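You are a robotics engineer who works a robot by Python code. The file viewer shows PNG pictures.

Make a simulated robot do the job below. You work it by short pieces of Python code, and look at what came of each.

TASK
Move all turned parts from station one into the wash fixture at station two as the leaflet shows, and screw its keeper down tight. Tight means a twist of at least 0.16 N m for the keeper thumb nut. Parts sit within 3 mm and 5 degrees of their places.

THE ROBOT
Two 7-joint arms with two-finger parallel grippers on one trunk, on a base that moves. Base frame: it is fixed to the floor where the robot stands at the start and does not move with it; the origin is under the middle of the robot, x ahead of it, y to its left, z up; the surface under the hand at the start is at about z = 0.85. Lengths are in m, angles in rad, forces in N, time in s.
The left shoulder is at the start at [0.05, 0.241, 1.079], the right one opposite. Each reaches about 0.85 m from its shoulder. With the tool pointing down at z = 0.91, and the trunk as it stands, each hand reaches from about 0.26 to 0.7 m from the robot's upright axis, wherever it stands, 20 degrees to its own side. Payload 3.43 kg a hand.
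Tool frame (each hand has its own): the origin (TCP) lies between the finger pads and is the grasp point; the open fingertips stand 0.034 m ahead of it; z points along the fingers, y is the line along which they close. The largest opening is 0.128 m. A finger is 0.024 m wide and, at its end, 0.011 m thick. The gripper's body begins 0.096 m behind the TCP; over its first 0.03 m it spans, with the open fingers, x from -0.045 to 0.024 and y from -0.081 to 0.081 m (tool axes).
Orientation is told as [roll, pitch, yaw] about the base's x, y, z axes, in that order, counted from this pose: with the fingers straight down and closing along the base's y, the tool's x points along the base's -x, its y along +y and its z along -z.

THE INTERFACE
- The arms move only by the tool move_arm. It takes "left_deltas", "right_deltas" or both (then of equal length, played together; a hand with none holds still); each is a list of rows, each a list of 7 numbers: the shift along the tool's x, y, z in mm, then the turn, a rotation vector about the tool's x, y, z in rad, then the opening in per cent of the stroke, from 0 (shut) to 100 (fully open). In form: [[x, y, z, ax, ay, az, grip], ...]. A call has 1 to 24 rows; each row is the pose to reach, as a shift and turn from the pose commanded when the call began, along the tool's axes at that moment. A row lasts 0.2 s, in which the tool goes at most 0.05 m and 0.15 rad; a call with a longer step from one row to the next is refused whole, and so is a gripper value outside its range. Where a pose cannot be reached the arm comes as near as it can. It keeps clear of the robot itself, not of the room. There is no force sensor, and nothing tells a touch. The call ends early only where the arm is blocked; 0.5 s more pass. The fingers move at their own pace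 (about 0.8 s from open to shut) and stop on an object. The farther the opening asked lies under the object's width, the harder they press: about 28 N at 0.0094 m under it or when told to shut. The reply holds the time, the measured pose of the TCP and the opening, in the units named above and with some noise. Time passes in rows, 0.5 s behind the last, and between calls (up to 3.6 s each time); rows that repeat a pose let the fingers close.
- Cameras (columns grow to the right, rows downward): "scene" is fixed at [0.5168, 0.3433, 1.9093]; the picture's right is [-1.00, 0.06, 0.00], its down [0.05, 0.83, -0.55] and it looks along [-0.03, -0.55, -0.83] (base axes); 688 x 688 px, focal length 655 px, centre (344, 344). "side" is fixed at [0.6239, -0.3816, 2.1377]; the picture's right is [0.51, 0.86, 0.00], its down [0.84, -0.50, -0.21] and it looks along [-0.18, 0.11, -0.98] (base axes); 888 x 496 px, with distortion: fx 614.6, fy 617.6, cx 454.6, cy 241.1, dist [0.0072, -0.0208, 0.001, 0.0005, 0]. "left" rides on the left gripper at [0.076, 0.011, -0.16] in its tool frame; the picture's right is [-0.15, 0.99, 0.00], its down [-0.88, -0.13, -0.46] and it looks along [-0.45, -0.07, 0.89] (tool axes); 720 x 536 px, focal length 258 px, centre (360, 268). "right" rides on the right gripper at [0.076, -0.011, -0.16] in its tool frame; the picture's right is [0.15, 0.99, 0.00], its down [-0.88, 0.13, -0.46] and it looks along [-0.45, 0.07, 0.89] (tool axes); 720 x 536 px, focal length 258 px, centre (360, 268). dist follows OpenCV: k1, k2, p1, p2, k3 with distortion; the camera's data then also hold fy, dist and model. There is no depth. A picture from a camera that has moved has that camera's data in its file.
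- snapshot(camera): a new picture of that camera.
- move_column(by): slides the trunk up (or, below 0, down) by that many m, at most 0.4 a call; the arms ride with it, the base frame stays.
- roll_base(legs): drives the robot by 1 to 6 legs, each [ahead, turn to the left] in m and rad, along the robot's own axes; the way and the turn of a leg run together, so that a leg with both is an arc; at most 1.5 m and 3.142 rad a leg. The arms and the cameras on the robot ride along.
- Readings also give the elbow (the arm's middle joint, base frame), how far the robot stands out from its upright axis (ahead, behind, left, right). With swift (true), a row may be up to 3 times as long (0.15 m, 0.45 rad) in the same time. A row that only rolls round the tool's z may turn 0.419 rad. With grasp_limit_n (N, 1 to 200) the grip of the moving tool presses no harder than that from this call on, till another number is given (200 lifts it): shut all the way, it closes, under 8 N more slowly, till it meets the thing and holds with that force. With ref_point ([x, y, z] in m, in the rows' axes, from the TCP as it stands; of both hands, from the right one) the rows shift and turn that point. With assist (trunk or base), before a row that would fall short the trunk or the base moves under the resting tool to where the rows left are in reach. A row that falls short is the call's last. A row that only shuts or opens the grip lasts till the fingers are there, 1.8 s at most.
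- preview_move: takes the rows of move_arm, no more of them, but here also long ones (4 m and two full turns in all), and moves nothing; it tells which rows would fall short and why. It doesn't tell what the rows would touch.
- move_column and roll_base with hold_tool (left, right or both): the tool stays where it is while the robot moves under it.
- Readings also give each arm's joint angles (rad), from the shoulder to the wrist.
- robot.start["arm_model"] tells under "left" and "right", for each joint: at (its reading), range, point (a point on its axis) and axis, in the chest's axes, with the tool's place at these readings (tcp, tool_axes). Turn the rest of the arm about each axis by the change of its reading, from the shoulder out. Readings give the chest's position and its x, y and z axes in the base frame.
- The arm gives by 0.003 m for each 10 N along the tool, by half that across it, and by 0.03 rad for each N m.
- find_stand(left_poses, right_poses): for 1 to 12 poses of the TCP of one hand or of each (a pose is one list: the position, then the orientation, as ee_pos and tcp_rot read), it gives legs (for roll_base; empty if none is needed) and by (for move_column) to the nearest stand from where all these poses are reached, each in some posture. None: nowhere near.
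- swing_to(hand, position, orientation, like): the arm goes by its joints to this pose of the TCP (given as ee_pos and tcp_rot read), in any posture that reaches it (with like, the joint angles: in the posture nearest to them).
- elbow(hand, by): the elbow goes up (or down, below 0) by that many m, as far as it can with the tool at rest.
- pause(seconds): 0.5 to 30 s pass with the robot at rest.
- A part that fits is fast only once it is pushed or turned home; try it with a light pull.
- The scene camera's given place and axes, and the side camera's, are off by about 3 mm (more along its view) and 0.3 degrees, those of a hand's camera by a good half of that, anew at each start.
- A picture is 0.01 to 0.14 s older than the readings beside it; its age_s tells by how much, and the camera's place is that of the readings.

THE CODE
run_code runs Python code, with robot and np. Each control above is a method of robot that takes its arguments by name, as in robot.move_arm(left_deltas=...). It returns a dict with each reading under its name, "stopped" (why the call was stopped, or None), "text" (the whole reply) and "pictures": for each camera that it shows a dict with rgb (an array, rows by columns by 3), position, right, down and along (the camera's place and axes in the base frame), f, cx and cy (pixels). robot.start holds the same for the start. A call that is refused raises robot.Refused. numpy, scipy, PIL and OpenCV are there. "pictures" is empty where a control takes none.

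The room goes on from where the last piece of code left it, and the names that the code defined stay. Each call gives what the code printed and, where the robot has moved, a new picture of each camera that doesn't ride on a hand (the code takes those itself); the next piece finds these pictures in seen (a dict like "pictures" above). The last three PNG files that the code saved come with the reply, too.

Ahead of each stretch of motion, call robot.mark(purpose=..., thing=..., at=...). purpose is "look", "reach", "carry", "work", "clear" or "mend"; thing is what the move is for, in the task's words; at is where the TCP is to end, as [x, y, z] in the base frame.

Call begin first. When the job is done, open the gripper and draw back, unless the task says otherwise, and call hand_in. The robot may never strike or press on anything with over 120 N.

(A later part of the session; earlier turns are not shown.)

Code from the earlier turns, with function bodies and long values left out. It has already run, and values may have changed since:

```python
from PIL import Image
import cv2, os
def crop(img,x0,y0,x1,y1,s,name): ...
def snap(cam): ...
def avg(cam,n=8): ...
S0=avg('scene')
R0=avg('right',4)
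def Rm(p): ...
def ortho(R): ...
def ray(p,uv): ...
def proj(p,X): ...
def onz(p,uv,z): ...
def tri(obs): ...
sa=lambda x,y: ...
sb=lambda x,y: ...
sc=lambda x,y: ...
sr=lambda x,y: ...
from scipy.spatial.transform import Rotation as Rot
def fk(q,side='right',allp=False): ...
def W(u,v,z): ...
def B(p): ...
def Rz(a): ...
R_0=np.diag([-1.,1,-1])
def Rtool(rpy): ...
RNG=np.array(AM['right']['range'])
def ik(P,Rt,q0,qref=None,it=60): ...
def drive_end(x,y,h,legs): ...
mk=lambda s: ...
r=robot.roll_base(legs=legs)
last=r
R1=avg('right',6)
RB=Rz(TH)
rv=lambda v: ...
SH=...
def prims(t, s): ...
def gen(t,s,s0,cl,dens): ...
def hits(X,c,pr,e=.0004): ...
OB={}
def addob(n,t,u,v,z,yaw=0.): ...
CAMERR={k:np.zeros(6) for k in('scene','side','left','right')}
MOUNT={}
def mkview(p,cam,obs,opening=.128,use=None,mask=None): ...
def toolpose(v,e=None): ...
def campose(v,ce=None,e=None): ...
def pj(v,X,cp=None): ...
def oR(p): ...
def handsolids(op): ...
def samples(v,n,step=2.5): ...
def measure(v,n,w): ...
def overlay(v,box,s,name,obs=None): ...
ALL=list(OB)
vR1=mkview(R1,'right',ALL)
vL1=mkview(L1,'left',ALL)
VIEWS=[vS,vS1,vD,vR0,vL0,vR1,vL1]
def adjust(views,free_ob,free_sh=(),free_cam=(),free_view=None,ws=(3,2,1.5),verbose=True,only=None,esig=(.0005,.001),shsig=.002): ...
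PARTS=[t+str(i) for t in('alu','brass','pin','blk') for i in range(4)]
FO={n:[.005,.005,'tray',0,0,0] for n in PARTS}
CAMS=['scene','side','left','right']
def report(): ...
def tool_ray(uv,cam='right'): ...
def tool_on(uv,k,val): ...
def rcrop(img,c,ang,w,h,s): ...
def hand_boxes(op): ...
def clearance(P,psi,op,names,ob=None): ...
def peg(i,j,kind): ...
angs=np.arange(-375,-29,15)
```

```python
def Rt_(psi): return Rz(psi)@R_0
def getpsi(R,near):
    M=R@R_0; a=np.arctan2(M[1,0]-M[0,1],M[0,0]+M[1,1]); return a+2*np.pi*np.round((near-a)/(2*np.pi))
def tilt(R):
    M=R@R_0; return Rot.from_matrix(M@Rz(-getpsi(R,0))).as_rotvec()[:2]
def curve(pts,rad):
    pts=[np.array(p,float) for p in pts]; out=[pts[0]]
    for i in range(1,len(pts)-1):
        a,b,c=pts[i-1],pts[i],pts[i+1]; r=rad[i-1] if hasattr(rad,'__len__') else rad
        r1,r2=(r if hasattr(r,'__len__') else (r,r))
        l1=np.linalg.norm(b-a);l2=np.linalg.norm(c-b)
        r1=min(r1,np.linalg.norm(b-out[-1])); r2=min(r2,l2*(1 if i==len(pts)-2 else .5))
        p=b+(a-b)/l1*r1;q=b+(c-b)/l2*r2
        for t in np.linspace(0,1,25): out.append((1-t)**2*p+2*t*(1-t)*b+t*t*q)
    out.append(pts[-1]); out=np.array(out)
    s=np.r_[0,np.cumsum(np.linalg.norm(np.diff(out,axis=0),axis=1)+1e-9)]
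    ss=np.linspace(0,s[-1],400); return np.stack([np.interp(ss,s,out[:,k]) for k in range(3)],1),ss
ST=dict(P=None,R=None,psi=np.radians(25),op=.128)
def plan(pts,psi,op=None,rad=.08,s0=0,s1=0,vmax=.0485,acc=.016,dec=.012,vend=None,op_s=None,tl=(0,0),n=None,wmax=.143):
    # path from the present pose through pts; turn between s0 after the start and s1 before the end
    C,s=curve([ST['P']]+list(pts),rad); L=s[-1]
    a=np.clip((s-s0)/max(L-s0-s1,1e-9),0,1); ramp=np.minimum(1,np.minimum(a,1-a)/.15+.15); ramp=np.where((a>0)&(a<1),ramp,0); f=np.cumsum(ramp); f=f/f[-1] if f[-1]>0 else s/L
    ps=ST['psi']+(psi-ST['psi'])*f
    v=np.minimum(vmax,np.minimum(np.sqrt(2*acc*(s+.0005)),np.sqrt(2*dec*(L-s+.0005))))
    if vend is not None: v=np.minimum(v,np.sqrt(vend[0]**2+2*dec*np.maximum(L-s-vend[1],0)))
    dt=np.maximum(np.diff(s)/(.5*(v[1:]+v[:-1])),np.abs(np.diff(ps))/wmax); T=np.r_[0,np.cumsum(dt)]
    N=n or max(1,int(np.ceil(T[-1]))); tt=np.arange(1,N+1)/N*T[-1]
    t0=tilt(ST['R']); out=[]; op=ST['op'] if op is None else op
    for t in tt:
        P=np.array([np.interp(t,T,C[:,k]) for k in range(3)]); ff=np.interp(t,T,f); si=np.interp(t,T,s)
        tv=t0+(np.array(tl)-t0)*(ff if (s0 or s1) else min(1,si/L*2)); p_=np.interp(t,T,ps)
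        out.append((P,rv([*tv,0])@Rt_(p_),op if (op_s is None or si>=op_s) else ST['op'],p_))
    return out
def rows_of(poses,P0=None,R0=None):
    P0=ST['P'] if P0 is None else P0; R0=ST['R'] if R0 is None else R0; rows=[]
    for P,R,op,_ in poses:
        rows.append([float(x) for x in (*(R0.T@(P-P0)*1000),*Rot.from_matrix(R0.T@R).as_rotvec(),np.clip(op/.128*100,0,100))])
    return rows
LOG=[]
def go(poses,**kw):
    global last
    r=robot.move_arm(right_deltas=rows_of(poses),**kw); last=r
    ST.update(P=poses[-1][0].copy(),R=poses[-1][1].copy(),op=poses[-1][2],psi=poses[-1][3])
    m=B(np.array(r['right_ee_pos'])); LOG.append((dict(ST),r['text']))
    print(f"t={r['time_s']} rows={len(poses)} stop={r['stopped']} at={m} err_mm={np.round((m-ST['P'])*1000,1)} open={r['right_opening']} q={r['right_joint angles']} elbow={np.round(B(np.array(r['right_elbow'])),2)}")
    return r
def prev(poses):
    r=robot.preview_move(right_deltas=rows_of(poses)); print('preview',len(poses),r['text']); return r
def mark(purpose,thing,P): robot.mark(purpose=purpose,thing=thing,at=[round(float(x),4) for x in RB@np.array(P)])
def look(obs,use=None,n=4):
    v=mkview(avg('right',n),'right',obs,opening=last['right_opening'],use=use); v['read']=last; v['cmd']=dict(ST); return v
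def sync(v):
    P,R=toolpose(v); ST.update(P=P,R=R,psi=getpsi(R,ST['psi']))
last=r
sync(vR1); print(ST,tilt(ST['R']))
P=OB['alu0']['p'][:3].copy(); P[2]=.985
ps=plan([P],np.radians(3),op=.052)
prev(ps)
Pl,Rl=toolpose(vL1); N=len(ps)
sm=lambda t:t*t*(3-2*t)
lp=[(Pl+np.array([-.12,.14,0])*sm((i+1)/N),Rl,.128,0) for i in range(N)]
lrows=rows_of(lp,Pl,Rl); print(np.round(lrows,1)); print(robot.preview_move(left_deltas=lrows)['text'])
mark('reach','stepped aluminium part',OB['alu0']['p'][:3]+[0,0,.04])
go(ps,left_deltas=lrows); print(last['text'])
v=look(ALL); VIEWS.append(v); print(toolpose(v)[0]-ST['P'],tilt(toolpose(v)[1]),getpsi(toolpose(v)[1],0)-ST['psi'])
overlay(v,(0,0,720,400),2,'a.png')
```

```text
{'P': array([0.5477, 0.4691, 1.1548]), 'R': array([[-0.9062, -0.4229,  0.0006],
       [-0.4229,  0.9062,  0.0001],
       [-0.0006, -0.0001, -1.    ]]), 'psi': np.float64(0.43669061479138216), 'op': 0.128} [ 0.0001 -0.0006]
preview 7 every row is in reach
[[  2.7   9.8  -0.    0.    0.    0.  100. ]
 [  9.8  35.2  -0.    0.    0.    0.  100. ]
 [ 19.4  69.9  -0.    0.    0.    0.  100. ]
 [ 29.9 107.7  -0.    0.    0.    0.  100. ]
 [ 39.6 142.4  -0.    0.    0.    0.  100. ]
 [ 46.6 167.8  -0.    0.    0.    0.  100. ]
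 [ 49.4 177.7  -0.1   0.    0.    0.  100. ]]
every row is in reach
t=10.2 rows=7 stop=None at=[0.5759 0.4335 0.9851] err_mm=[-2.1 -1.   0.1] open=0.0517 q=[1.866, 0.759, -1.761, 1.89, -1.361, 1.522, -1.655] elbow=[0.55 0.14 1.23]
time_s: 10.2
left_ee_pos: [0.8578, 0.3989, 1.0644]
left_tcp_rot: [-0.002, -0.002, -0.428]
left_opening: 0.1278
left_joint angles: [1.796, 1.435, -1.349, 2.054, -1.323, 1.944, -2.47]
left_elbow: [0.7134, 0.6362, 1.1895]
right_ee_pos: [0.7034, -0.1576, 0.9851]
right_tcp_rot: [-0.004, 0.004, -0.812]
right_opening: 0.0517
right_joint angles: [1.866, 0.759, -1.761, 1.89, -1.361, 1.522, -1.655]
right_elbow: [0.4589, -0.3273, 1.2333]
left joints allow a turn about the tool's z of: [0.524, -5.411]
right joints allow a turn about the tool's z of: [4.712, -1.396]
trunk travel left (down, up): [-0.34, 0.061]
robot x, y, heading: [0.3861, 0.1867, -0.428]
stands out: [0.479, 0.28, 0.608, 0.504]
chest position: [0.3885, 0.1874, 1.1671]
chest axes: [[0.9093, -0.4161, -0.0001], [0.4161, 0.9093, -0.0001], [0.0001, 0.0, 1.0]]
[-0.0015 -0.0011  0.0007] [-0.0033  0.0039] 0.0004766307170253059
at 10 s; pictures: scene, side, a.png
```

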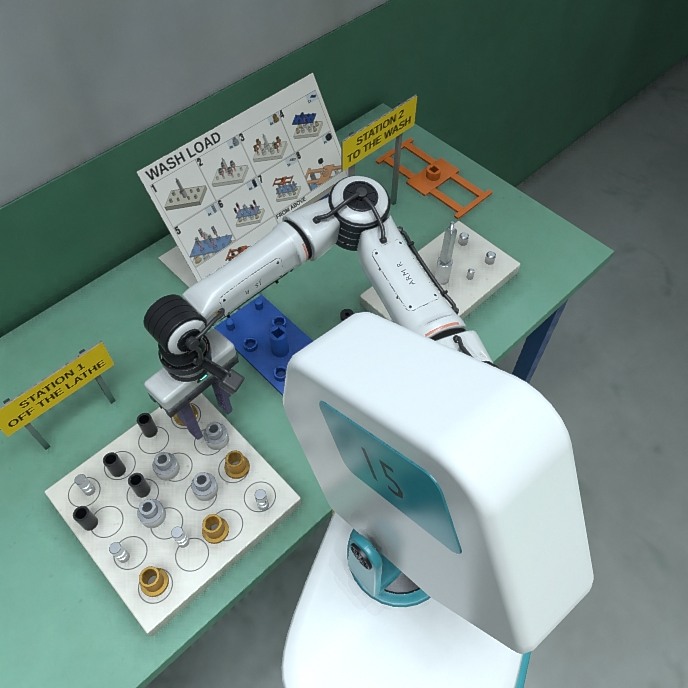

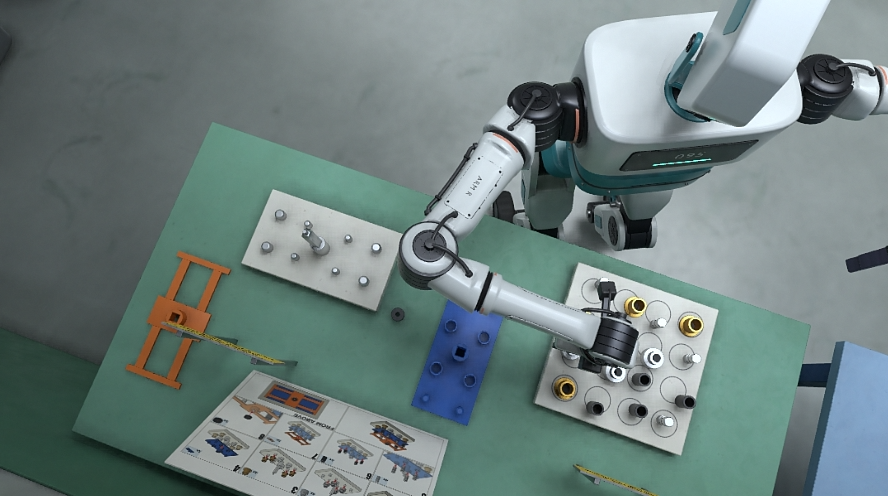

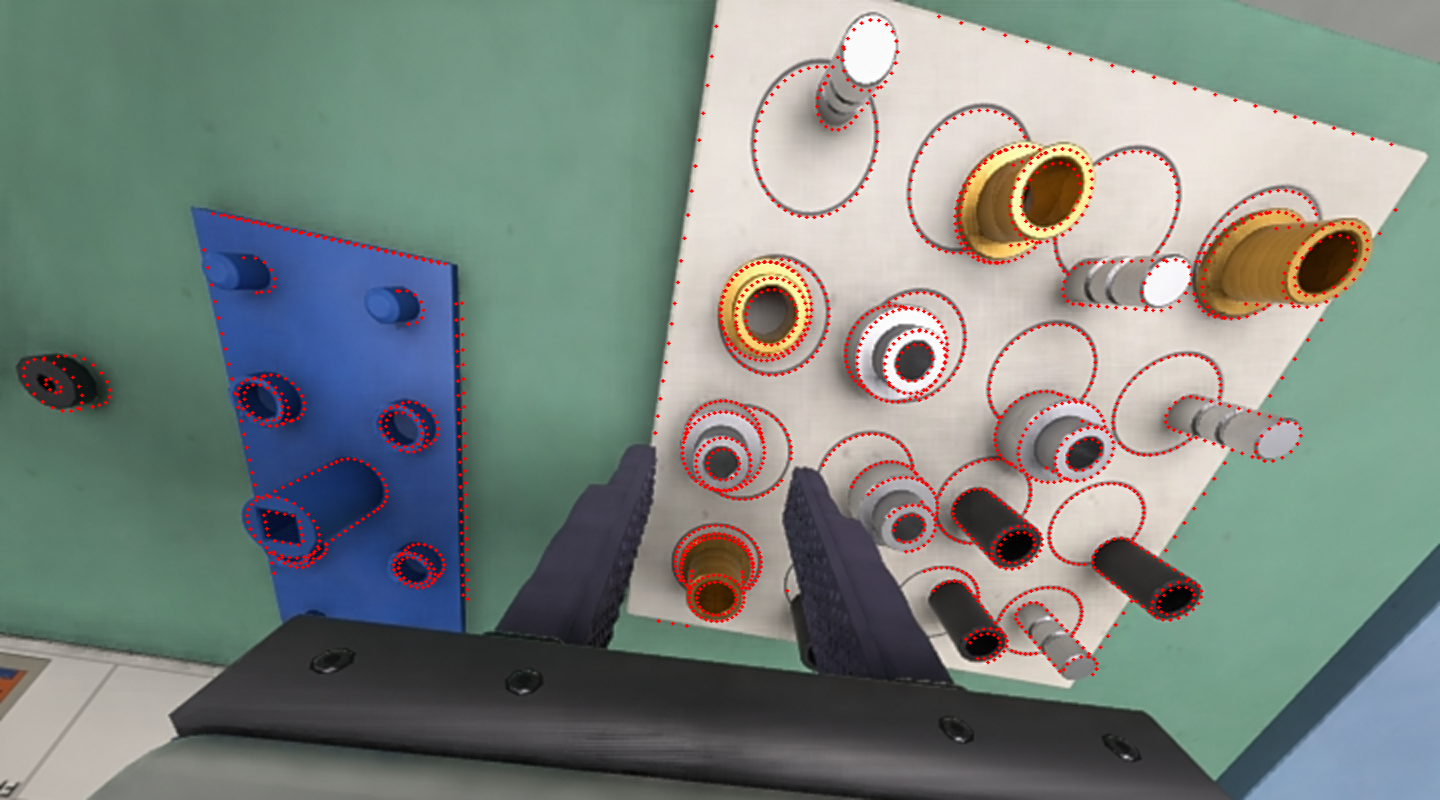

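```python
FO['deck'][2]=.002; FO['keeper'][2]='deck'; FO['nut'][2]='deck'
for n in('deck','keeper','nut'): OB[n]['p'][2]=.853
SH['deck'].update(t=.004,hc=.015,hh=.062,hg=.02); SH['nut']['h']=.012
adjust(VIEWS,FO,(),CAMS,True,ws=(3,))
Ms,sd=adjust(VIEWS,FO,list(SH),CAMS,True,ws=(2,1.5,1.2,1.2),shsig=.001)
def report():
    for t in SH: print(t,{k:round(float(x)*1000,1) for k,x in SH[t].items()})
    for c in CAMERR: print(c,np.round(CAMERR[c]*1000,2))
report(); print([round(sd['c','right',k]*1000,2) for k in range(6)])
for q in VIEWS: print(q['cam'],np.round(q['e']*1000,2))
for n in ['alu0','tray','fix','deck']: print(n,OB[n]['p'])
overlay(v,(330,60,620,330),5,'a.png'); overlay(v,(0,90,250,320),5,'b.png')
```

```text
w 3 n 10062 mad 0.23
w 2 n 10029 mad 0.184
w 1.5 n 10039 mad 0.17
w 1.2 n 9934 mad 0.16
w 1.2 n 9959 mad 0.158
tray {'hu': 149.9, 'hv': 150.1, 't': 25.0, 'p': 68.2, 'r': 25.4}
alu {'r1': 19.7, 'h1': 24.3, 'r2': 12.4, 'h2': 41.5, 'rb': 7.5}
brass {'r1': 20.7, 'h1': 4.2, 'r2': 14.5, 'h2': 35.6, 'rb': 10.7}
blk {'r': 11.8, 'h': 45.1, 'rb': 7.9}
pin {'r': 8.5, 'h': 50.1}
fix {'hu': 85.0, 'hv': 150.0, 't': 25.0, 'a': 36.2, 'b1': 44.7, 'b2': 107.3, 'r1': 6.7, 'r2': 9.4, 'ph': 16.5, 'rp': 14.9, 'hp': 56.2, 'sq': 7.9, 'hs': 145.0, 'rs': 2.5, 'ht': 162.3}
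deck {'hu': 60.3, 'hv': 129.8, 't': 4.0, 'a': 36.1, 'b1': 45.1, 'b2': 107.3, 'rc': 12.9, 'rci': 9.4, 'hc': 16.3, 'rg': 7.7, 'hg': 20.1, 'rh': 16.8, 'hh': 61.7, 'sq': 8.3}
keeper {'hu': 60.2, 'hv': 130.5, 't': 0.7, 'cv': 30.1, 'a0': 27.1, 'a1': 45.2, 'e': 11.9, 'rh': 16.9, 'hh': 20.1, 'sq': 8.2}
nut {'r': 13.4, 'h': 12.3, 'rb': 3.7}
scene [-0.18 -0.68  2.44 -2.11  0.2   2.1 ]
side [-0.71  3.06  1.8   2.83  0.46 -0.67]
left [ 1.22  0.78 -0.21 -0.6   3.48  2.63]
right [-0.89  0.88  1.89 -1.14  3.77  0.93]
[np.float64(0.7), np.float64(0.68), np.float64(0.95), np.float64(0.83), np.float64(0.89), np.float64(1.28)]
scene [0. 0. 0. 0. 0. 0.]
scene [0. 0. 0. 0. 0. 0.]
side [0. 0. 0. 0. 0. 0.]
right [-0.23  0.31  0.17  0.46 -0.07 -0.3 ]
left [ 0.06 -0.09  0.09 -0.22  0.03 -0.26]
right [-0.08 -0.95  0.21 -1.06  0.59 -0.54]
left [-0.14  0.13 -0.07 -0.3  -0.26  0.33]
right [ 0.43  0.55 -0.55  0.02 -0.52  0.72]
alu0 [0.5775 0.4344 0.8797 0.     0.     0.    ]
tray [ 0.5504  0.5492  0.8797  0.      0.     -0.0033]
fix [ 0.5482 -0.1123  0.8797  0.      0.     -0.0032]
deck [0.6553 0.2279 0.8536 0.     0.     1.5678]
at 10 s; pictures: a.png, b.png
```

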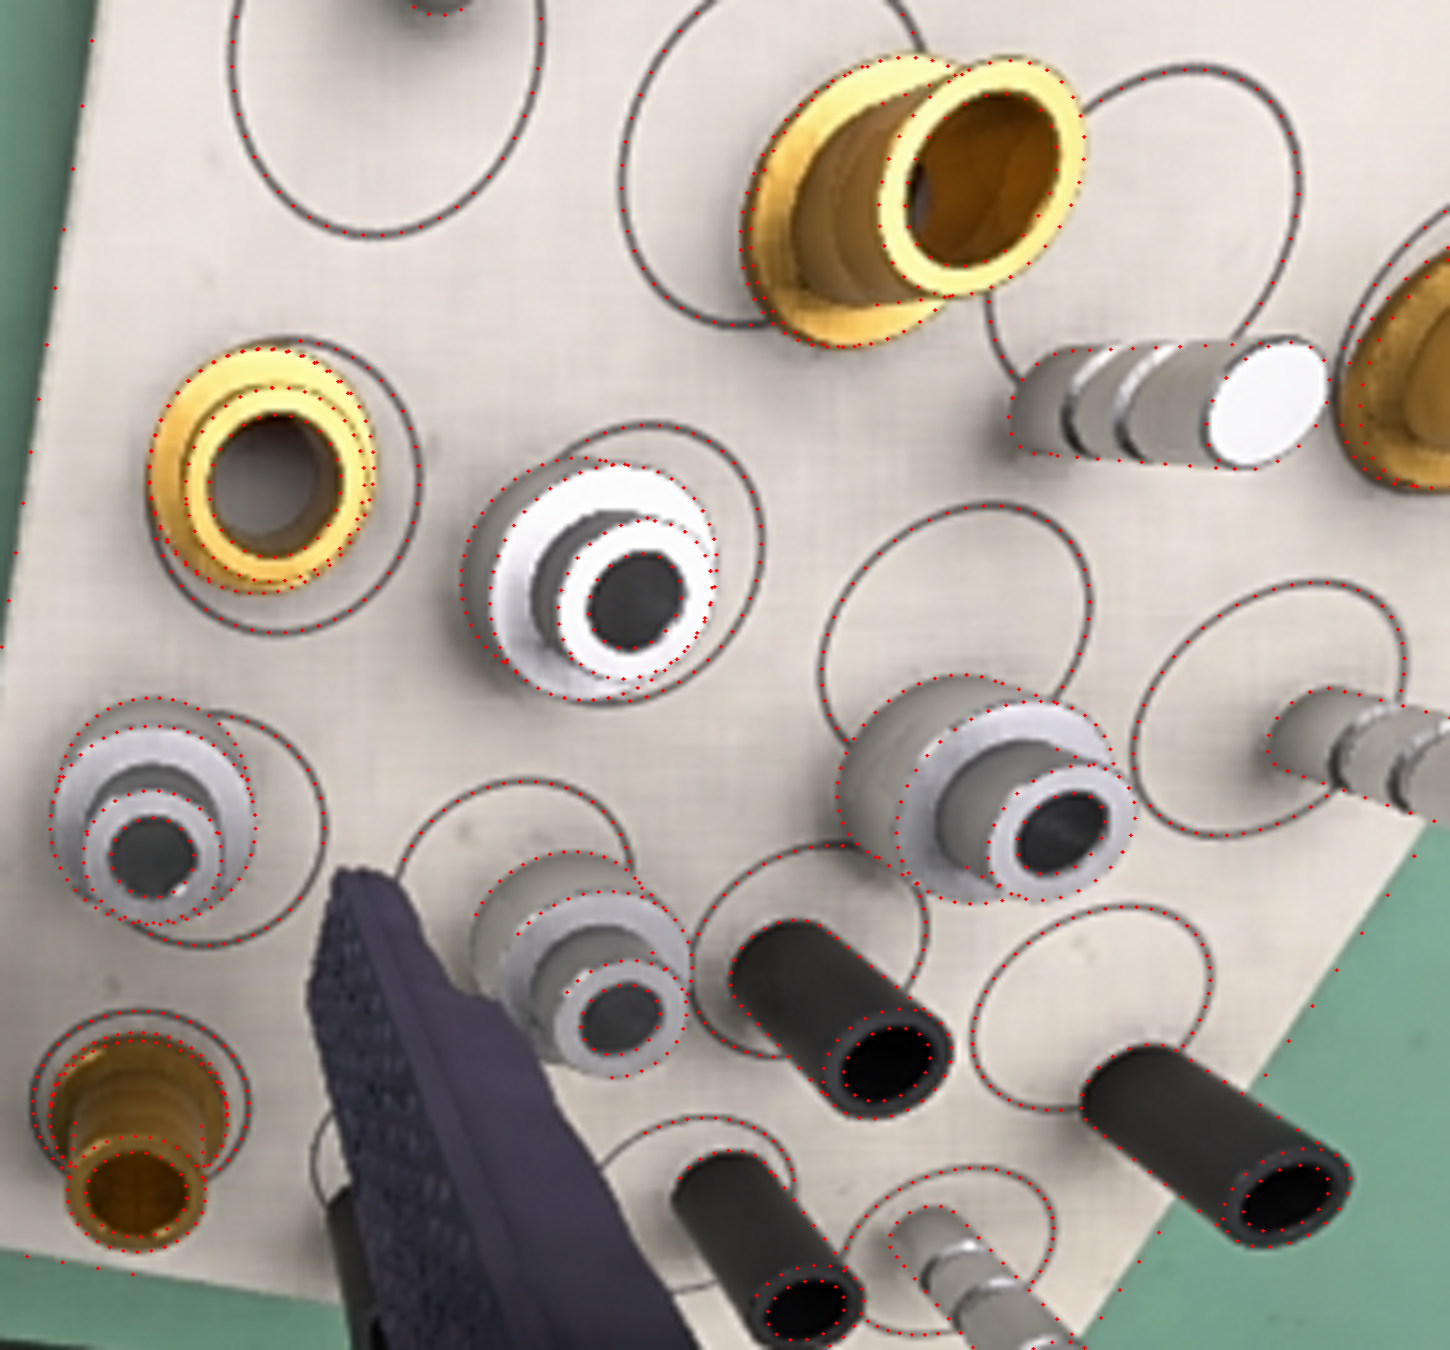

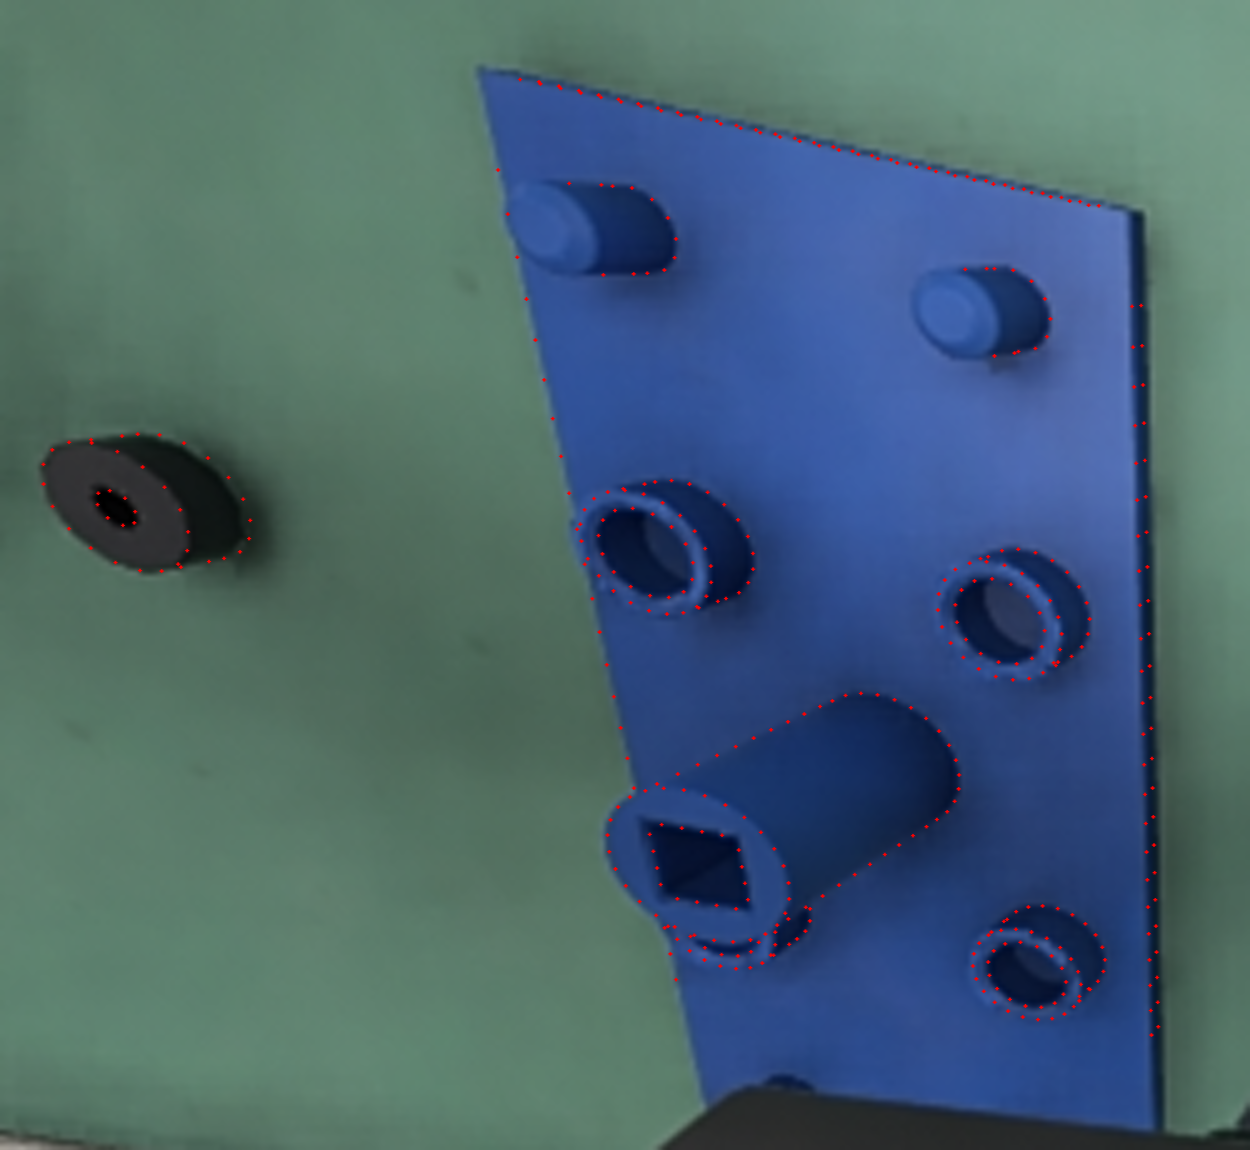

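```python
GZ={'alu':.040,'brass':.046,'pin':.056,'blk':.054}   # TCP height over the part's base
WID={'alu':.0394,'brass':.029,'pin':.017,'blk':.0236}
def grasp(n,v,squeeze=.0065,psi=None):
    sync(v); t=OB[n]['t']; P=OB[n]['p'][:3]+[0,0,GZ[t]]
    mid=P.copy(); mid[2]=ST['P'][2]-.35*(ST['P'][2]-P[2])
    ps=plan([mid,P],ST['psi'] if psi is None else psi,rad=.02,dec=.009)
    ps.append((ps[-1][0],ps[-1][1],WID[t]-squeeze,ps[-1][3]))
    return go(ps)
grasp('alu0',v)
ON=list(ALL)
vg=look(ON); 
adjust([vg],{'alu0':[.002,.002,0,0,0,0]},(),(),True,ws=(3,2,1.2),esig=(.001,.002))
P,R=toolpose(vg); print(vg['e']*1000,(P-ST['P'])*1000,tilt(R),OB['alu0']['p'],R.T@(OB['alu0']['p'][:3]-P)*1000)
overlay(vg,(180,60,620,360),3.2,'a.png')
```

```text
t=12.9 rows=6 stop=None at=[0.5793 0.4333 0.9197] err_mm=[ 1.8 -1.1 -0. ] open=0.0397 q=[1.742, 0.759, -1.819, 1.908, -1.499, 1.405, -1.632] elbow=[0.55 0.14 1.2 ]
w 3 n 1746 mad 0.433
w 2 n 1779 mad 0.261
w 1.2 n 1706 mad 0.229
[ 0.9133 -0.53   -1.2807  1.452  -1.644  -0.9356] [ 0.9441  0.0403 -1.3026] [ 0.002  -0.0029] [0.5774 0.435  0.8797 0.     0.     0.    ] [ 1.1318  0.5526 38.6952]
at 13 s; pictures: scene, side, a.png
```

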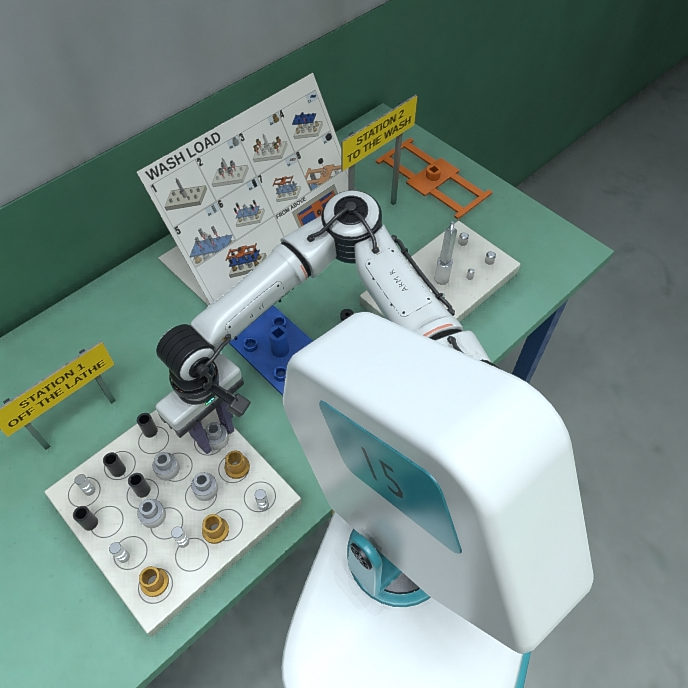

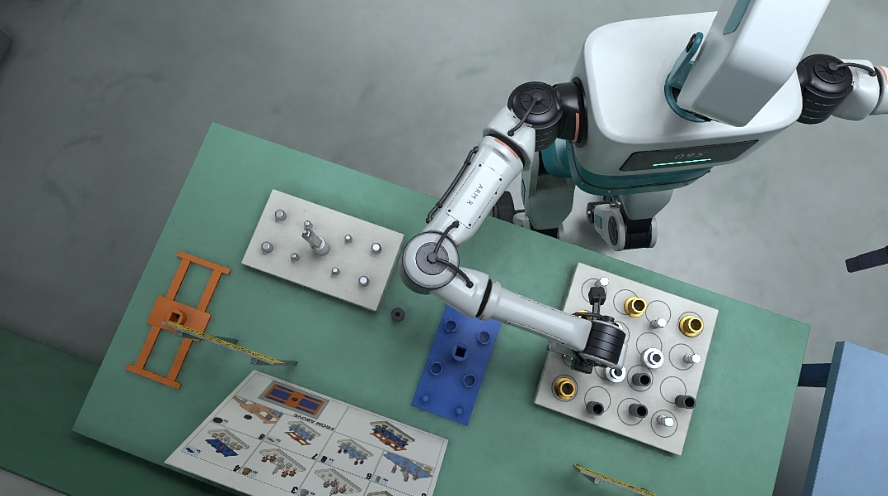

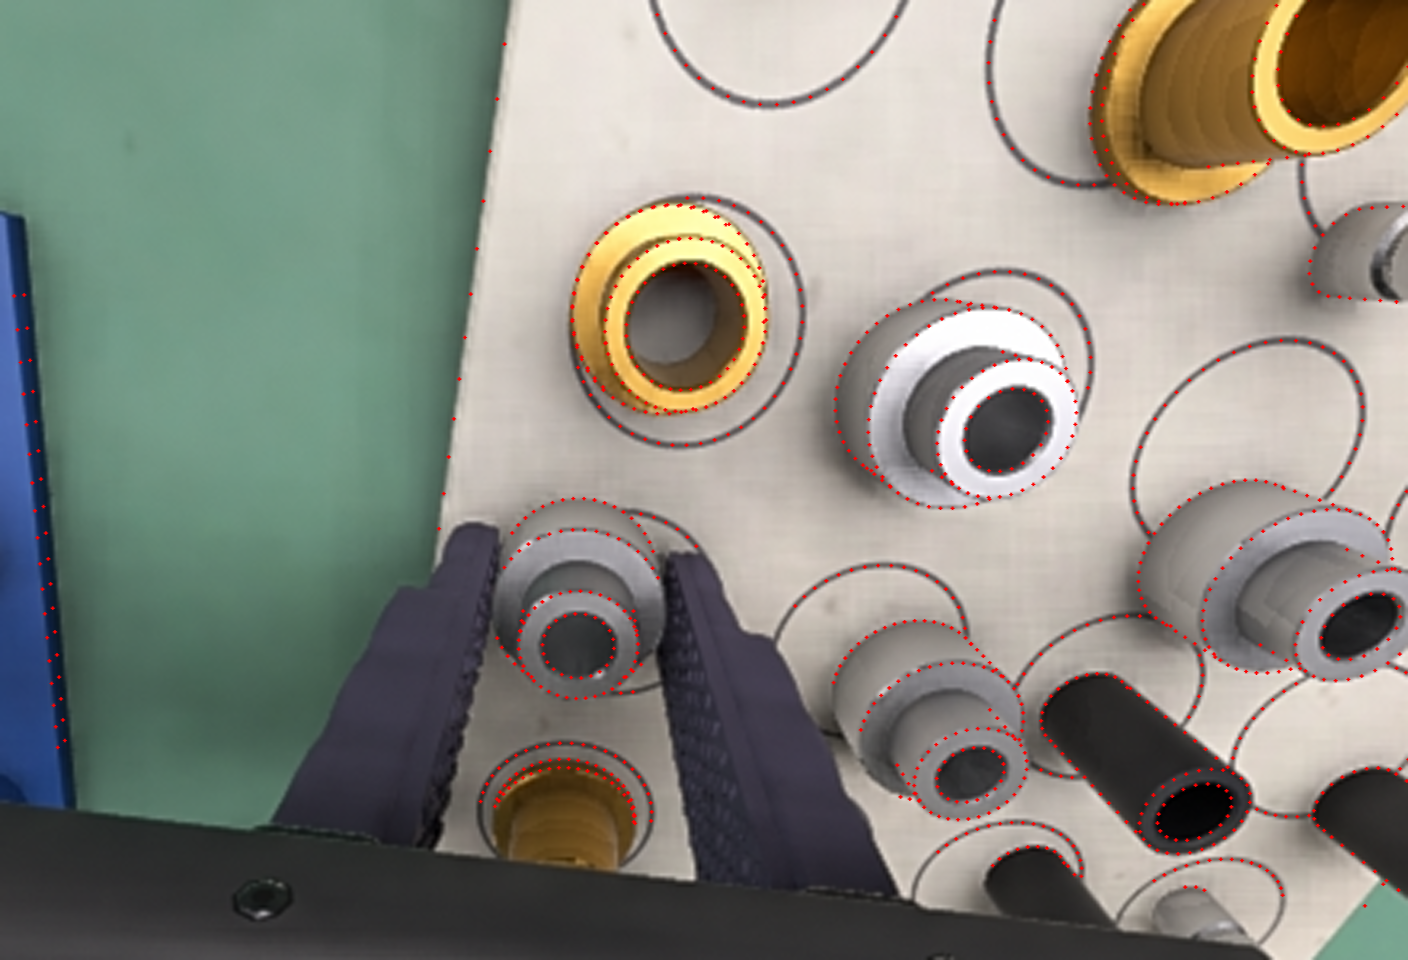

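```python
for i in range(3):
    p=snap('right'); print(p['position'],p['right'],p['along'],p['age_s'])
print(RB@vg['pos'],vg['R']@RB.T)
vg2=look(ON)
adjust([vg2],{'alu0':[.002,.002,0,0,0,0]},(),(),True,ws=(3,2,1.2),esig=(.001,.002))
P,R=toolpose(vg2); print(vg2['e']*1000,(P-ST['P'])*1000,tilt(R))
Ms,_=adjust([vg2],{},(),(),True,ws=(2,),esig=(.001,.002))
im=cv2.resize(vg2['img'].astype(np.uint8),None,fx=2,fy=2)
for m in Ms:
    for a,n_,r_ in zip(m['m'],m['nr'],m['r']):
        cv2.line(im,tuple(((a+.5)*2).astype(int)),tuple(((a+.5-n_*r_*10)*2).astype(int)),(255,0,0),1)
Image.fromarray(im[:760]).save('a.png')
```

```text
[ 0.645  -0.1103  1.0796] [0.6159 0.7879 0.0003] [ 0.3603 -0.2814 -0.8894] 0.037
[ 0.645  -0.1103  1.0796] [0.6159 0.7879 0.0003] [ 0.3603 -0.2814 -0.8894] 0.037
[ 0.645  -0.1103  1.0796] [0.6159 0.7879 0.0003] [ 0.3603 -0.2814 -0.8894] 0.037
[ 0.645  -0.1103  1.0796] [[ 0.6158  0.7879  0.0002]
 [ 0.7006 -0.5478  0.4572]
 [ 0.3603 -0.2814 -0.8894]]
w 3 n 1744 mad 0.427
w 2 n 1776 mad 0.263
w 1.2 n 1699 mad 0.224
[ 0.9121 -0.5317 -1.2786  1.4529 -1.6511 -0.9407] [ 0.9429  0.0386 -1.3006] [ 0.002  -0.0029]
w 2 n 1782 mad 0.252
at 13 s; pictures: a.png
```

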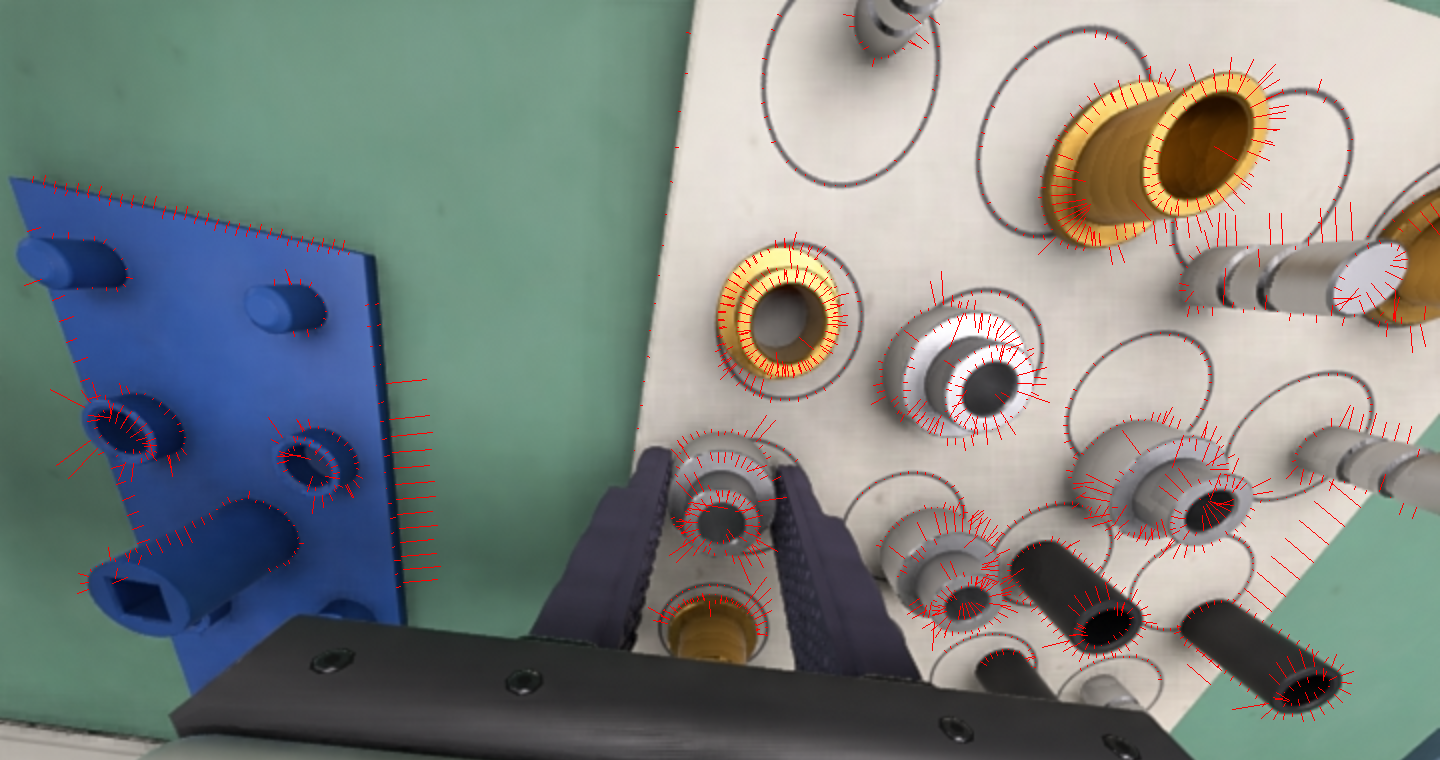

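```python
SH['tray'].update(ou=0.,ov=0.)
_prims=prims
def prims(t,s):
    o=_prims(t,s)
    if t=='tray': o[0]=('box',s['ou'],s['ov'])+o[0][3:]
    return o
SH['tray']['ov']=-.001; SH['tray']['hv']=.149
vg2['use']=[n for n in ON if n!='alu0']; VIEWS.append(vg2)
Ms,sd=adjust(VIEWS,FO,list(SH),CAMS,True,ws=(2,1.5,1.2),shsig=.001,esig=(.0007,.001))
report()
for q in VIEWS[3:]: print(q['cam'],np.round(q['e']*1000,2))
print(OB['tray']['p'],OB['fix']['p'])
def inhand(v,n,sig,name='held',ws=(2,1.2,1.2)):
    # fit the held thing in view v (view pose fixed); gives its pose in the tool frame
    v2=dict(v); v2['obs']=[m for m in v['obs'] if m!=n and m!=name]+[name]; v2['use']=[name]
    Ms,sd=adjust([v2],{name:sig},ws=ws,verbose=False)
    P,R=toolpose(v); p=OB[name]['p']
    HELD.update(p=R.T@(p[:3]-P),R=R.T@oR(p))
    print('in hand mm',np.round(HELD['p']*1000,2),'axis',np.round(HELD['R'][:,2],4),'n',len(Ms[0]['r']),'mad',np.median(np.abs(Ms[0]['r'])).round(2),'sd',[round(float(x)*1000,2) for x in sd.values()])
    return v2
HELD={}
OB['held']=dict(t='alu',p=OB['alu0']['p'].copy()); inhand(vg2,'alu0',[.002,.002,0,0,0,0])
# true commanded pose, kept apart from the synced one
def T4(P,R): M=np.eye(4);M[:3,:3]=R;M[:3,3]=P; return M
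c1=LOG[0][0]; CT=T4(c1['P'],c1['R'])
_v=dict(v); CT=CT@np.linalg.inv(T4(*toolpose(v)))@T4(ST['P'],ST['R']); print(CT,T4(*toolpose(vg2)))
_go=go
def go(poses,**kw):
    global CT
    D=np.linalg.inv(T4(ST['P'],ST['R']))@T4(*poses[-1][:2]); r=_go(poses,**kw); CT=CT@D; return r
ON.remove('alu0'); sync(vg2)
tgt=peg(1,-1,1); hov=tgt+[0,0,GZ['alu']+.035]
ps=plan([ST['P']+[0,0,.15],[.60,.2,1.10],[hov[0],hov[1],1.13],hov],np.radians(-72),rad=[(.10,.12),.1,(.06,.06)],s0=.05,s1=.09)
for p in ps: print(np.round(p[0],3),round(np.degrees(p[3])),np.round(clearance(p[0],p[3],.04,[n for n in ON if n!='tray'])[0],3))
prev(ps)
```

```text
w 2 n 11914 mad 0.179
w 1.5 n 11819 mad 0.172
w 1.2 n 11608 mad 0.164
tray {'hu': 149.6, 'hv': 149.7, 't': 25.0, 'p': 68.1, 'r': 25.3, 'ou': -0.6, 'ov': -0.2}
alu {'r1': 19.6, 'h1': 24.2, 'r2': 12.4, 'h2': 41.7, 'rb': 7.6}
brass {'r1': 20.6, 'h1': 4.4, 'r2': 14.5, 'h2': 35.7, 'rb': 10.9}
blk {'r': 11.9, 'h': 45.0, 'rb': 8.0}
pin {'r': 8.5, 'h': 49.8}
fix {'hu': 84.9, 'hv': 149.8, 't': 25.0, 'a': 36.1, 'b1': 44.7, 'b2': 107.2, 'r1': 6.7, 'r2': 9.4, 'ph': 16.3, 'rp': 14.9, 'hp': 56.0, 'sq': 7.9, 'hs': 145.0, 'rs': 2.6, 'ht': 162.2}
deck {'hu': 60.2, 'hv': 129.6, 't': 3.7, 'a': 36.1, 'b1': 45.0, 'b2': 107.1, 'rc': 12.9, 'rci': 9.3, 'hc': 16.2, 'rg': 7.8, 'hg': 20.1, 'rh': 16.8, 'hh': 61.4, 'sq': 8.3}
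keeper {'hu': 60.1, 'hv': 130.3, 't': 0.4, 'cv': 30.0, 'a0': 27.0, 'a1': 45.2, 'e': 12.0, 'rh': 16.8, 'hh': 19.9, 'sq': 8.1}
nut {'r': 13.3, 'h': 11.9, 'rb': 3.6}
scene [ 0.51 -0.7   1.7  -2.16  0.09  1.97]
side [-0.58  3.57  0.72  2.52  0.43 -0.84]
left [ 0.99  0.19 -0.38 -0.13  3.22  2.54]
right [-1.17  0.71  1.95 -0.58  3.5   0.51]
right [-0.41  0.45  0.26  0.11 -0.12  0.03]
left [ 0.23 -0.08  0.12 -0.13  0.17 -0.09]
right [-0.29 -1.07  0.43 -1.24  1.12 -0.2 ]
left [-0.35  0.12 -0.05 -0.37 -0.37  0.18]
right [ 0.14  0.73 -0.19 -0.34 -0.36  0.83]
right [ 0.67 -0.32 -0.83  0.68 -0.97 -0.79]
[ 0.5504  0.5491  0.8804  0.      0.     -0.0033] [ 0.5481 -0.1115  0.8804  0.      0.     -0.0031]
in hand mm [ 0.92  0.42 38.5 ] axis [-0.0023  0.0011 -1.    ] n 105 mad 0.31 sd [0.09, 0.09]
[[-0.9986 -0.0522  0.0035  0.579 ]
 [-0.0522  0.9986  0.0037  0.435 ]
 [-0.0037  0.0035 -1.      0.9193]
 [ 0.      0.      0.      1.    ]] [[-0.9985 -0.0549  0.0022  0.5782]
 [-0.0549  0.9985  0.0012  0.4347]
 [-0.0023  0.0011 -1.      0.9189]
 [ 0.      0.      0.      1.    ]]
[0.578 0.435 0.931] 3 0.034
[0.578 0.435 0.958] 3 0.039
[0.578 0.431 1.001] 2 0.063
[0.58  0.41  1.043] -2 0.102
[0.584 0.371 1.07 ] -7 0.132
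[0.588 0.325 1.083] -13 0.152
[0.593 0.278 1.09 ] -19 0.147
[0.596 0.231 1.095] -24 0.148
[0.597 0.183 1.101] -30 0.152
[0.597 0.135 1.105] -35 0.167
[0.595 0.088 1.109] -41 0.168
[0.593 0.04  1.113] -47 0.126
[ 0.591 -0.008  1.117] -52 0.087
[ 0.589 -0.056  1.122] -58 0.056
[ 0.586 -0.103  1.125] -63 0.049
[ 0.585 -0.146  1.108] -69 0.044
[ 0.584 -0.156  1.063] -72 0.031
[ 0.584 -0.156  1.018] -72 0.03
[ 0.584 -0.156  0.986] -72 0.03
[ 0.584 -0.156  0.965] -72 0.027
[ 0.584 -0.156  0.955] -72 0.027
preview 21 right hand would fall short: row 10, 11, 12, 13, 14, 15, 16, 17, 18, 19, 20, 21 (row 10: joint 1, 6 at its end (1 is at the shoulder); short by 0.01 m and 0.017 rad; another posture of the arm reaches the last pose; with assist the robot looks for a place from which the rows are in reach)
at 13 s; pictures: scene, side
```

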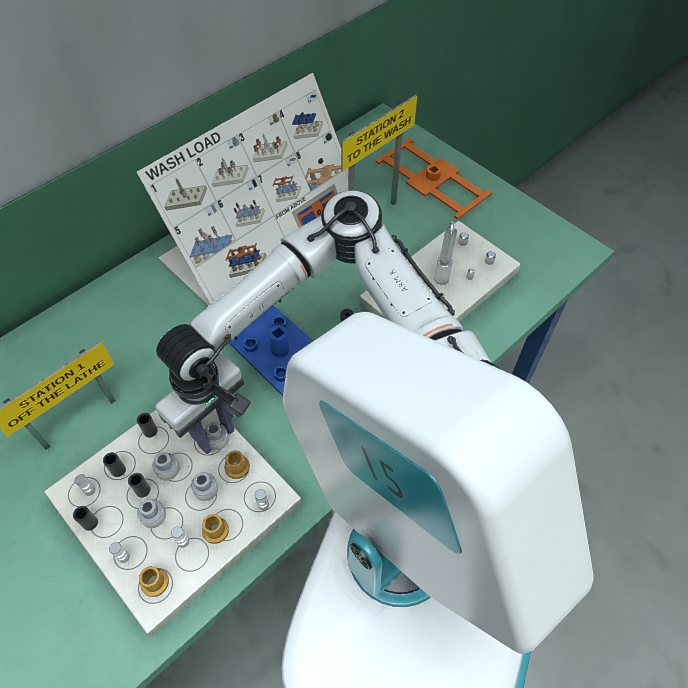

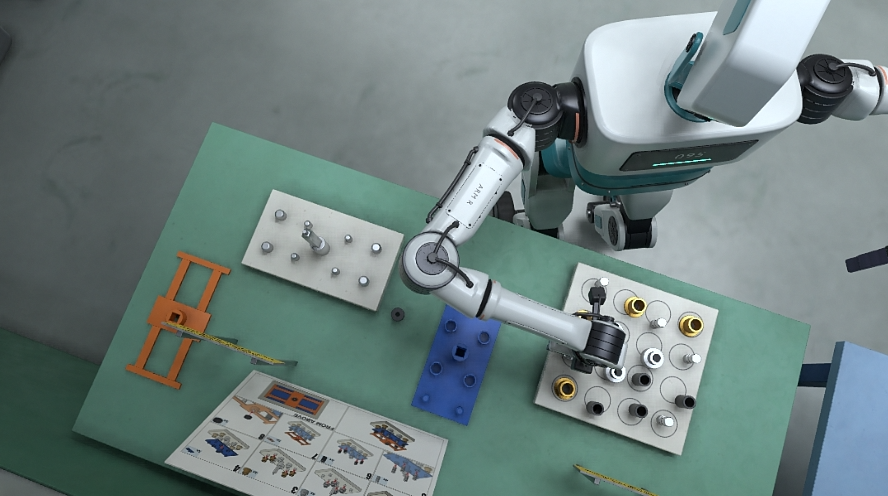

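```python
def chest(r=None):
    r=last if r is None else r
    return RB.T@np.array(r['chest position']),RB.T@ortho(np.array(r['chest axes']).T)
def sim(poses,q0,P0,R0,ch=None,sub=4,lam=1e-4):
    c,Rc=chest() if ch is None else ch
    q=np.array(q0,float); out=[]
    for P,R,_,_ in poses:
        dr=Rot.from_matrix(R@R0.T).as_rotvec()
        for s in np.arange(1,sub+1)/sub:
            Pt=Rc.T@(P0+(P-P0)*s-c); Rt=Rc.T@rv(dr*s)@R0
            for it in range(4):
                p,Rr,pts,axs=fk(q,allp=True)
                e=np.r_[Pt-p,Rot.from_matrix(Rt@Rr.T).as_rotvec()]; J=np.vstack([np.cross(axs,p-pts).T,axs.T])
                free=np.ones(7,bool)
                for k in range(3):
                    Jf=J*free; dq=Jf.T@np.linalg.solve(Jf@Jf.T+lam*np.eye(6),e)
                    bad=((q>=RNG[:,1])&(dq>0))|((q<=RNG[:,0])&(dq<0))
                    if not bad.any(): break
                    free&=~bad
                q=np.clip(q+dq,RNG[:,0],RNG[:,1])
        P0,R0=P,R; p,Rr,pts,axs=fk(q,allp=True); out.append((q.copy(),np.linalg.norm(p-Pt),c+Rc@pts[3]))
    return out
P0,R0_=toolpose(vR1)
o=sim([(LOG[0][0]['P'],LOG[0][0]['R'],0,0),(LOG[1][0]['P'],LOG[1][0]['R'],0,0)],[2.1,0.576,-1.55,1.653,-1.091,1.831,-1.995],P0,R0_,sub=20)
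for x in o: print(np.round(x[0],3),x[2])
def show(ps,q0=None,step=2):
    o=sim(ps,last['right_joint angles'] if q0 is None else q0,ST['P'],ST['R'])
    for i,(p,x) in enumerate(zip(ps,o)):
        if i%step==0 or i==len(ps)-1: print(i+1,np.round(p[0],3),np.round(x[0],2),round(x[1],4),np.round(x[2],2))
show(ps)
for zc in(1.0,1.03):
  for um in (.58,.64):
    ps=plan([[*ST['P'][:2],zc],[um,.2,zc],[.635,-.13,zc],[hov[0],hov[1],zc-.01],hov],np.radians(-72),rad=[(.04,.08),.1,.04,(.03,.03)],s0=.05,s1=.09)
    print(zc,um); prev(ps)
show(ps)
```

```text
[ 1.864  0.762 -1.761  1.888 -1.366  1.52  -1.657] [0.5482 0.1356 1.2322]
[ 1.752  0.759 -1.832  1.905 -1.49   1.4   -1.637] [0.5539 0.1388 1.205 ]
1 [0.578 0.435 0.931] [ 1.76  0.76 -1.81  1.9  -1.48  1.43 -1.64] 0.0 [0.55 0.14 1.21]
3 [0.578 0.431 1.001] [ 1.88  0.77 -1.73  1.89 -1.34  1.56 -1.65] 0.0 [0.55 0.13 1.24]
5 [0.584 0.371 1.07 ] [ 2.03  0.93 -1.68  1.9  -1.23  1.72 -1.59] 0.0 [0.52 0.08 1.25]
7 [0.593 0.278 1.09 ] [ 2.11  1.19 -1.68  1.95 -1.23  1.86 -1.58] 0.0 [0.48 0.01 1.23]
9 [0.597 0.183 1.101] [ 2.22  1.42 -1.7   1.92 -1.29  2.01 -1.63] 0.0 [ 0.43 -0.03  1.2 ]
11 [0.595 0.088 1.109] [ 2.97  1.46 -2.5   1.75 -1.37  2.01 -1.72] 0.0398 [ 0.41 -0.05  1.21]
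13 [ 0.591 -0.008  1.117] [ 2.97  1.43 -2.55  1.36 -1.51  2.01 -1.94] 0.0863 [ 0.41 -0.05  1.22]
15 [ 0.586 -0.103  1.125] [ 2.97  1.36 -2.57  0.81 -1.69  2.01 -2.31] 0.086 [ 0.41 -0.04  1.24]
17 [ 0.584 -0.156  1.063] [ 2.97  1.37 -2.57  0.66 -1.77  2.01 -2.34] 0.0792 [ 0.41 -0.04  1.23]
19 [ 0.584 -0.156  0.986] [ 1.31  1.97 -1.28  1.35 -1.48  1.64 -2.05] 0.0 [ 0.29 -0.09  1.2 ]
21 [ 0.584 -0.156  0.955] [ 1.31  1.97 -1.38  1.36 -1.46  1.55 -2.05] 0.0 [ 0.29 -0.09  1.2 ]
1.0 0.58
preview 18 every row is in reach
1.0 0.64
preview 18 every row is in reach
1.03 0.58
preview 19 every row is in reach
1.03 0.64
preview 19 every row is in reach
1 [0.578 0.435 0.931] [ 1.76  0.76 -1.81  1.9  -1.48  1.43 -1.64] 0.0 [0.55 0.14 1.21]
3 [0.579 0.433 1.001] [ 1.88  0.77 -1.73  1.88 -1.34  1.56 -1.64] 0.0 [0.55 0.13 1.24]
5 [0.601 0.349 1.03 ] [ 1.97  1.01 -1.73  1.93 -1.32  1.66 -1.62] 0.0 [0.52 0.06 1.23]
7 [0.624 0.256 1.03 ] [ 2.    1.26 -1.75  1.92 -1.37  1.74 -1.65] 0.0 [0.47 0.   1.21]
9 [0.637 0.16  1.03 ] [ 2.04  1.48 -1.75  1.86 -1.45  1.83 -1.69] 0.0 [ 0.43 -0.04  1.19]
11 [0.638 0.064 1.03 ] [ 2.07  1.65 -1.72  1.74 -1.55  1.92 -1.76] 0.0 [ 0.39 -0.06  1.16]
13 [ 0.636 -0.033  1.03 ] [ 2.09  1.74 -1.67  1.53 -1.68  1.98 -1.86] 0.0 [ 0.36 -0.07  1.15]
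15 [ 0.626 -0.127  1.028] [ 2.1   1.77 -1.61  1.26 -1.83  1.99 -2.02] 0.0 [ 0.36 -0.07  1.15]
17 [ 0.584 -0.156  0.986] [ 2.09  1.93 -1.64  1.35 -1.85  1.93 -2.08] 0.0 [ 0.31 -0.08  1.12]
19 [ 0.584 -0.156  0.955] [ 2.09  1.96 -1.72  1.36 -1.84  1.85 -2.07] 0.0 [ 0.3  -0.08  1.11]
at 13 s; pictures: scene, side
```

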